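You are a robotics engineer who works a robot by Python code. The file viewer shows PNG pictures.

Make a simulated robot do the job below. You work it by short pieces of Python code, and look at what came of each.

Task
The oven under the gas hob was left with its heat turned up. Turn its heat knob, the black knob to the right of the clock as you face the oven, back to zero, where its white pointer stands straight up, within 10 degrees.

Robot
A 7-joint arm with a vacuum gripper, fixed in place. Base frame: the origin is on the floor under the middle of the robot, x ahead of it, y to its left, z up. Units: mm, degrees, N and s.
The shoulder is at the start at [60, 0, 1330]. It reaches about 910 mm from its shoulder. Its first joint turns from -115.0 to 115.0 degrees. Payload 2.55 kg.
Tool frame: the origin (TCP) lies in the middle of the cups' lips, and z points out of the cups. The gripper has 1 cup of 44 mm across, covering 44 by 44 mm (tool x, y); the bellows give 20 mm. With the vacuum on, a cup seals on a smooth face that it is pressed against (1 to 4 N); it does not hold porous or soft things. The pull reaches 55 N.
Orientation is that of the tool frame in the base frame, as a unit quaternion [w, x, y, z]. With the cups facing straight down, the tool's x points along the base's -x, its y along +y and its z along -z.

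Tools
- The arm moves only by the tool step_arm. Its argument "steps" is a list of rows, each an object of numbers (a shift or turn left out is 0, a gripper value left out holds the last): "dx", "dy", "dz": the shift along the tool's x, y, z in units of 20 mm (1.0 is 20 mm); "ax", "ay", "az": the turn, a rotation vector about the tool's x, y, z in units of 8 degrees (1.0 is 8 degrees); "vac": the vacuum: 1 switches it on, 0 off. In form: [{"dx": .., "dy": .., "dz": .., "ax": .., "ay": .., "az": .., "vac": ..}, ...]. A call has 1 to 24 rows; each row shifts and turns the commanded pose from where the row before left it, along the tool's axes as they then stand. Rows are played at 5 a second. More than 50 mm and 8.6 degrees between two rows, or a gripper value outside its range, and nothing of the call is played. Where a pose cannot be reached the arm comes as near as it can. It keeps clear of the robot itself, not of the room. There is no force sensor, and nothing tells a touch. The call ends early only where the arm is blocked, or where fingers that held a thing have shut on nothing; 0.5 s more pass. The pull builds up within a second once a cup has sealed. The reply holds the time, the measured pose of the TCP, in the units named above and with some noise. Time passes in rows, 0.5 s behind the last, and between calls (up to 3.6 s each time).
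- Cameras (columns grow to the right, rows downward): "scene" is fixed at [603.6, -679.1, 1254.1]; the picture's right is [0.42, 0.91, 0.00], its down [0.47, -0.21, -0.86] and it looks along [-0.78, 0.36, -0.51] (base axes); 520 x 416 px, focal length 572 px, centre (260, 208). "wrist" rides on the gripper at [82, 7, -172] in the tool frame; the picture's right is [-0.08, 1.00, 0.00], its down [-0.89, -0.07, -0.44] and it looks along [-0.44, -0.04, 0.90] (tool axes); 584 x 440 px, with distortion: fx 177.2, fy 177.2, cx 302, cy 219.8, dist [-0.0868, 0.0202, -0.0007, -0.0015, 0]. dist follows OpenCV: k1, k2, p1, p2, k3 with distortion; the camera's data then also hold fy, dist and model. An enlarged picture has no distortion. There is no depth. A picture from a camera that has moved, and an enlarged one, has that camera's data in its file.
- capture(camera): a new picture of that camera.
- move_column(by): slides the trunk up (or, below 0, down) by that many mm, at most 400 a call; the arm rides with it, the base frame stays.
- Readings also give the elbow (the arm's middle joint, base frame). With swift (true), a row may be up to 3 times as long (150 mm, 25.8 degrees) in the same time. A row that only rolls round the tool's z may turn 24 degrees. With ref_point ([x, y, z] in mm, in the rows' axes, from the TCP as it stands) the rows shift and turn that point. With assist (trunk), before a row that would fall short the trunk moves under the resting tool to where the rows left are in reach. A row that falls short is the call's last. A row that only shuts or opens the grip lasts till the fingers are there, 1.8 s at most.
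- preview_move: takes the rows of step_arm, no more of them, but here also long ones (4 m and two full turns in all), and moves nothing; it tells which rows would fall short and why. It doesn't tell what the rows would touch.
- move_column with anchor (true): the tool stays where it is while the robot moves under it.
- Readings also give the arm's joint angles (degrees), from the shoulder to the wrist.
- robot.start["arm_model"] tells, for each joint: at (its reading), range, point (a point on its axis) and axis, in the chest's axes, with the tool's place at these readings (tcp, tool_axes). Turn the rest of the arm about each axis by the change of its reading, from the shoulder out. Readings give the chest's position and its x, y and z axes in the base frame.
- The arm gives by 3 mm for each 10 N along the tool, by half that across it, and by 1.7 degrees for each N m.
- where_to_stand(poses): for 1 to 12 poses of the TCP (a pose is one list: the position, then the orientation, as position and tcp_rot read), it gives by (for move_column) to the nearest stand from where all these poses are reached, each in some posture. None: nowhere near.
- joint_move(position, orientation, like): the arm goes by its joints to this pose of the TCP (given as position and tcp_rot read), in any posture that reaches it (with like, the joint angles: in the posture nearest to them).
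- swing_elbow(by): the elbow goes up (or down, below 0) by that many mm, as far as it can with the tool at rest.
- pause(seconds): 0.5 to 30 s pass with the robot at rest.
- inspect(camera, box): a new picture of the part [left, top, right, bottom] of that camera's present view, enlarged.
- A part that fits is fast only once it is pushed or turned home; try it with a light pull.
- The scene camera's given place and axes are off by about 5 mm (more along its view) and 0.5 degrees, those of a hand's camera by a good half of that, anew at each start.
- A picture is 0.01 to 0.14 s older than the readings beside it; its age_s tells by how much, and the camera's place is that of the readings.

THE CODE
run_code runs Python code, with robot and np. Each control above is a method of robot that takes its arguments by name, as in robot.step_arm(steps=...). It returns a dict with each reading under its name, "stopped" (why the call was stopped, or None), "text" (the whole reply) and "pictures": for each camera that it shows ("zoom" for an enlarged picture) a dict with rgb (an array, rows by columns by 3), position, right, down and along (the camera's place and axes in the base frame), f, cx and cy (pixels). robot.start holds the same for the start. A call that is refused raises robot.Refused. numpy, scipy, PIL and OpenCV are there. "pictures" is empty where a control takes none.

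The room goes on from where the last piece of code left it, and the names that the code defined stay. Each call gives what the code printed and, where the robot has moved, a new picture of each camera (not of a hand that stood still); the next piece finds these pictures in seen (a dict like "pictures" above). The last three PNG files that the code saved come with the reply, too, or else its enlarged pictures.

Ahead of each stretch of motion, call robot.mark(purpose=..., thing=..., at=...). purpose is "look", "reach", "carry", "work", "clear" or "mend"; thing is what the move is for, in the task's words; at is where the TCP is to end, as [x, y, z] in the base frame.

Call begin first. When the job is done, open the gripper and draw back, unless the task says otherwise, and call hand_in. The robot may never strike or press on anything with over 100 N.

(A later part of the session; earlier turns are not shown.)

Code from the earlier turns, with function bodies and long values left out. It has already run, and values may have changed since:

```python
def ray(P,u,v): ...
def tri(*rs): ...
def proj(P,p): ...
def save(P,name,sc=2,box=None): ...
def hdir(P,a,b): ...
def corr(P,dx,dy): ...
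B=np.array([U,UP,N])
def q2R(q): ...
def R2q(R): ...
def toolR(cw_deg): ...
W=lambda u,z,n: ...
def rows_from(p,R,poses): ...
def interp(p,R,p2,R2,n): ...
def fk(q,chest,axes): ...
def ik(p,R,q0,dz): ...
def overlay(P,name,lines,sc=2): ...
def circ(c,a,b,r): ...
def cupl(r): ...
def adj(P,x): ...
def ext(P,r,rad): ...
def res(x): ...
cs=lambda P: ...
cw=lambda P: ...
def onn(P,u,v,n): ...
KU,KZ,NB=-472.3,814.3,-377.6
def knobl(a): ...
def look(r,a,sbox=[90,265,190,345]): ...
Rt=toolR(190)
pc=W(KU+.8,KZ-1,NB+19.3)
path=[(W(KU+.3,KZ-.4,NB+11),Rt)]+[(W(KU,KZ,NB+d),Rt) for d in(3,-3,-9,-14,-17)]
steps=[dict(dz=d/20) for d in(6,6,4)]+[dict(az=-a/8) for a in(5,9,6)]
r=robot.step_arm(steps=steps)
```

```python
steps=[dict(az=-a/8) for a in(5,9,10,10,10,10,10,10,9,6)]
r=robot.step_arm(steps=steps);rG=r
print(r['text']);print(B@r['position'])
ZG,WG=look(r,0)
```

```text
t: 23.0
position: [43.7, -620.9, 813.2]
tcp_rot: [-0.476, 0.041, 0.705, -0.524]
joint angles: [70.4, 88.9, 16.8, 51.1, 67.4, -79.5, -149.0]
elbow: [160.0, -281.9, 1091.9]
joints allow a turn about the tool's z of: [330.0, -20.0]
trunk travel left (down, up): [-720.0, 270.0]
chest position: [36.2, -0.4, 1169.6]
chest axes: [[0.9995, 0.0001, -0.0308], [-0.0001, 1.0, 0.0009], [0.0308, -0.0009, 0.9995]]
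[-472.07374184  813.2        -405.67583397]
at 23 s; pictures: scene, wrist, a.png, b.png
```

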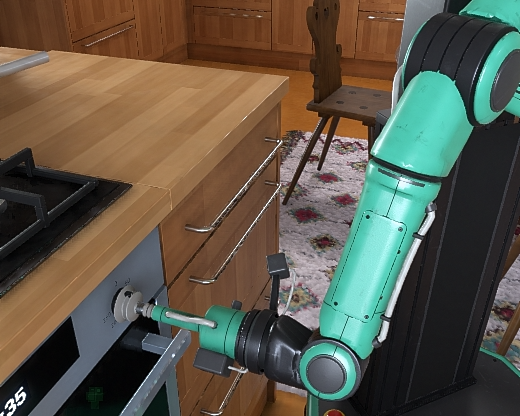

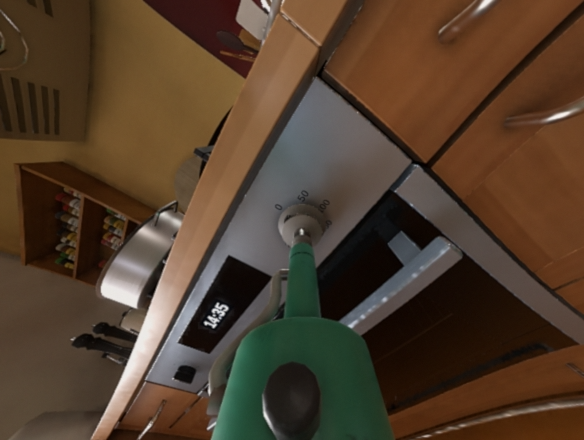

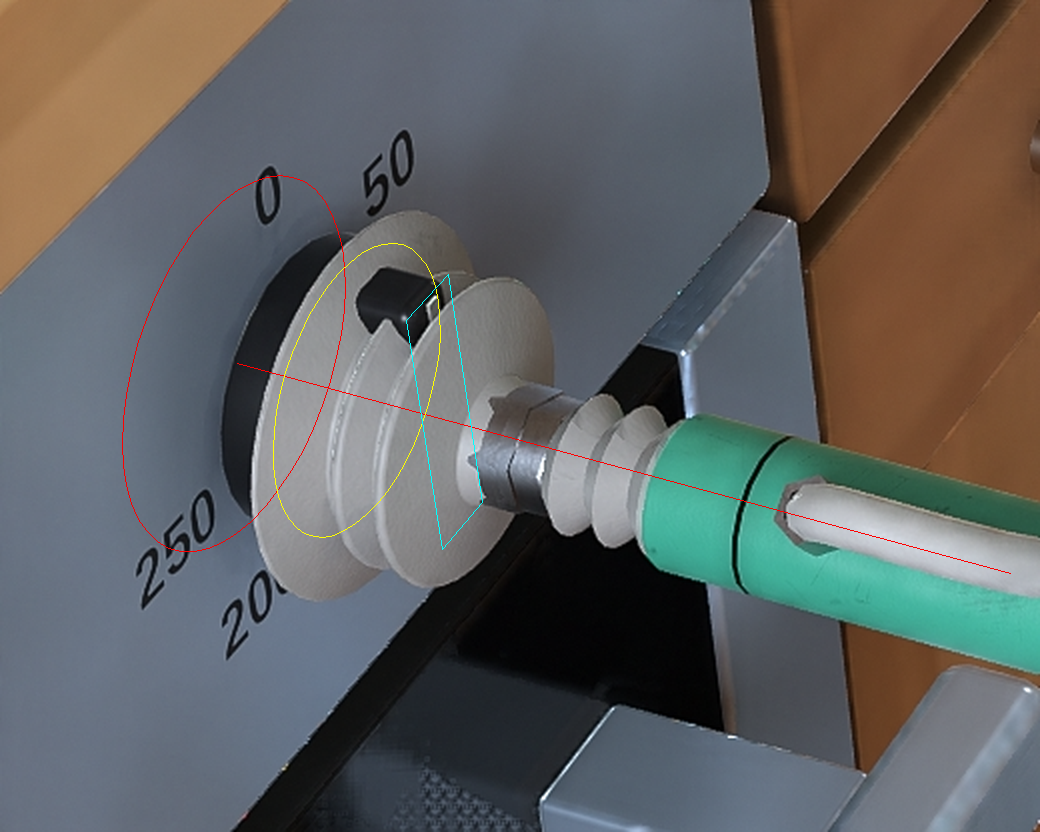

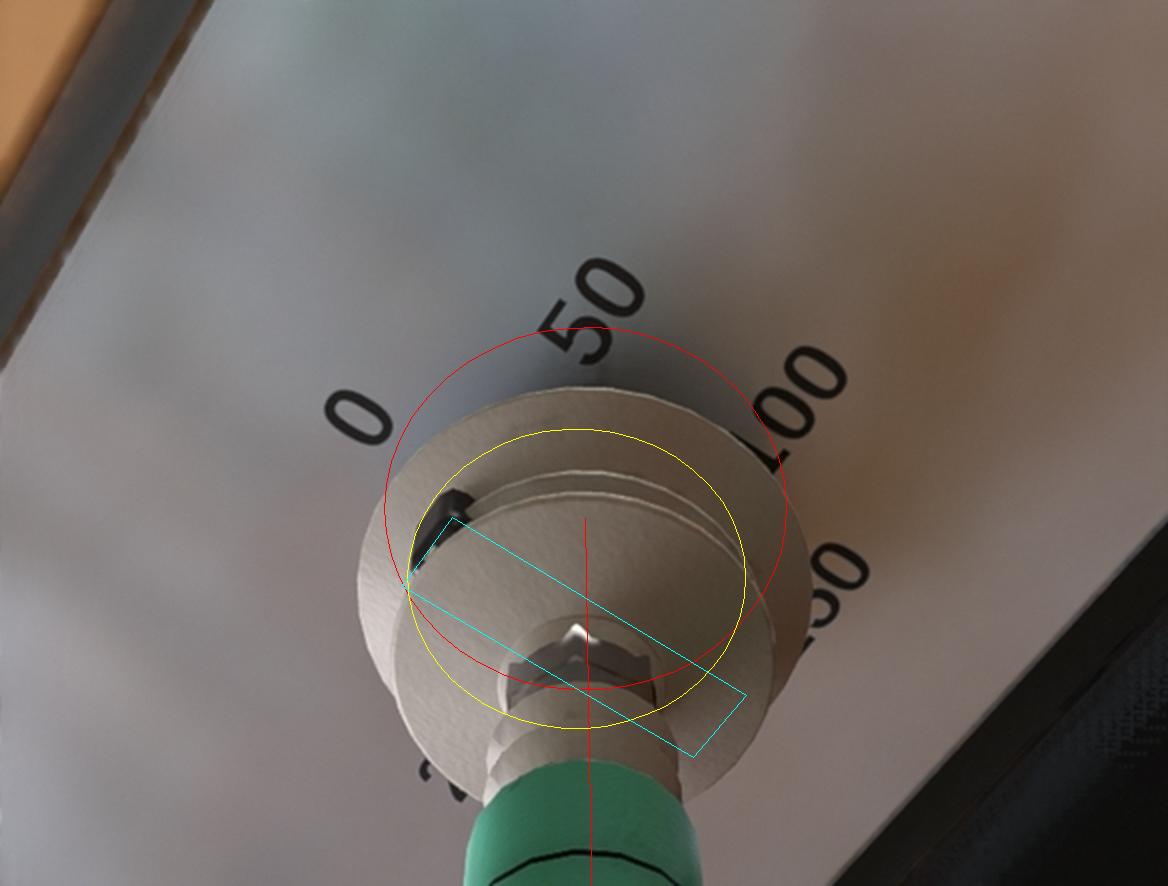

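```python
steps=[dict(dz=0,vac=0),dict(dz=0),dict(dz=0)]+[dict(dz=-d/20) for d in(6,10,12,14,20,26,26,20,11)]
pv=robot.preview_move(steps=steps)['text'];print(pv)
if 'every row' in pv:
    robot.mark(purpose='clear',thing='heat knob',at=[float(v) for v in W(KU,KZ,NB-33+145)])
    r=robot.step_arm(steps=steps);rH=r
    print(r['text']);print(B@r['position'])
    ZH=robot.inspect(camera='scene',box=[85,265,165,335])['pictures']['zoom']
    WH=robot.inspect(camera='wrist',box=[262,158,342,218])['pictures']['zoom']
    save(ZH,'a.png');save(WH,'b.png')
```

```text
every row is in reach
t: 26.1
position: [143.6, -521.0, 816.4]
tcp_rot: [-0.477, 0.041, 0.706, -0.522]
joint angles: [52.5, 81.5, 22.5, 60.7, 83.8, -87.1, -143.0]
elbow: [243.1, -237.9, 1120.7]
joints allow a turn about the tool's z of: [330.0, -20.0]
trunk travel left (down, up): [-720.0, 270.0]
chest position: [36.2, -0.5, 1169.6]
chest axes: [[0.9995, 0.0001, -0.0308], [-0.0001, 1.0, 0.001], [0.0308, -0.001, 0.9995]]
[-471.33400521  816.4        -264.39783572]
at 26 s; pictures: scene, wrist, a.png, b.png
```

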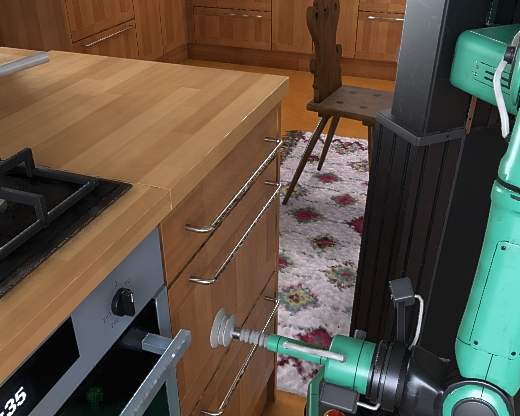

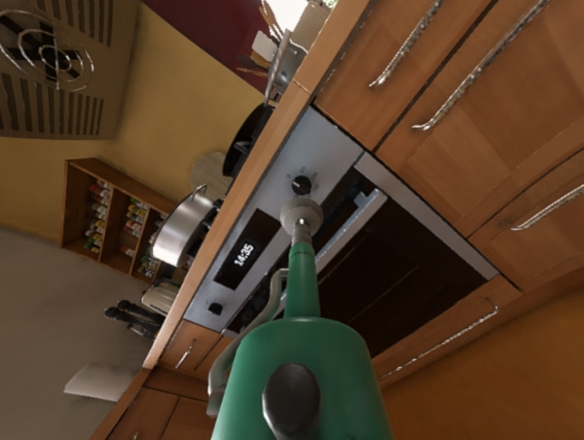

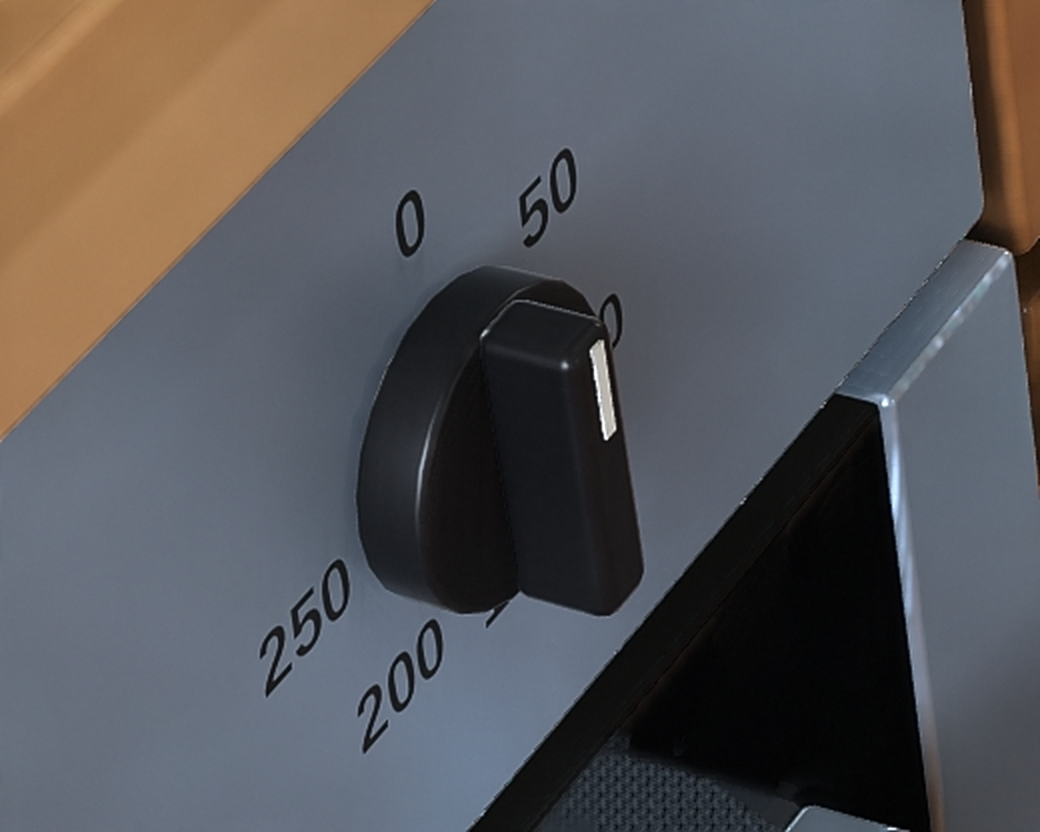

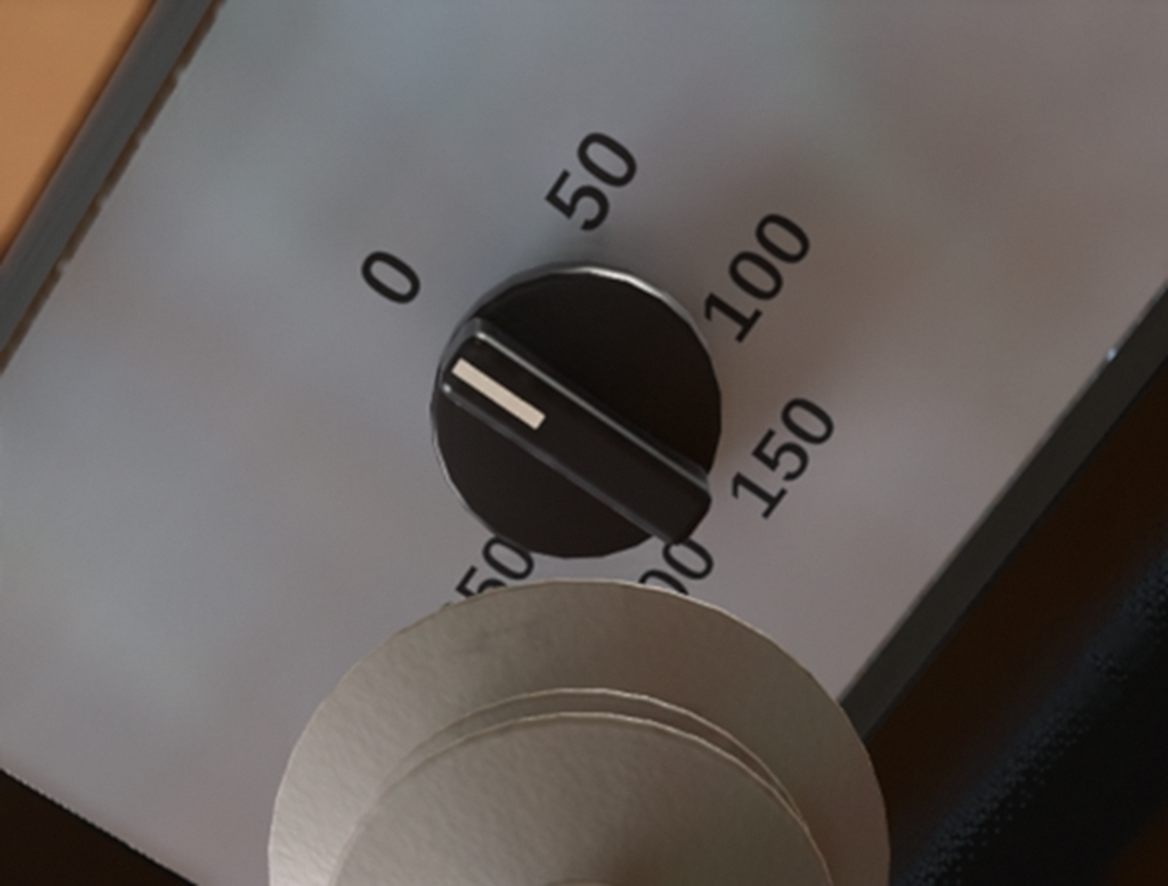

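```python
for P,a,b in[(cs(ZH),(596,344),(611,436)),(cw(WH),(457,366),(541,422)),(cw(WH),(447,391),(670,543))]:
    d=onn(P,a[0]/2,a[1]/2,NB)-onn(P,b[0]/2,b[1]/2,NB);print(round(np.degrees(np.arctan2(d[0],d[1])),1))
```

```text
-0.6
-0.3
0.5
at 26 s; pictures: none, as the robot has not moved
```

Request:
hand_in()

```text
Handed in.
```

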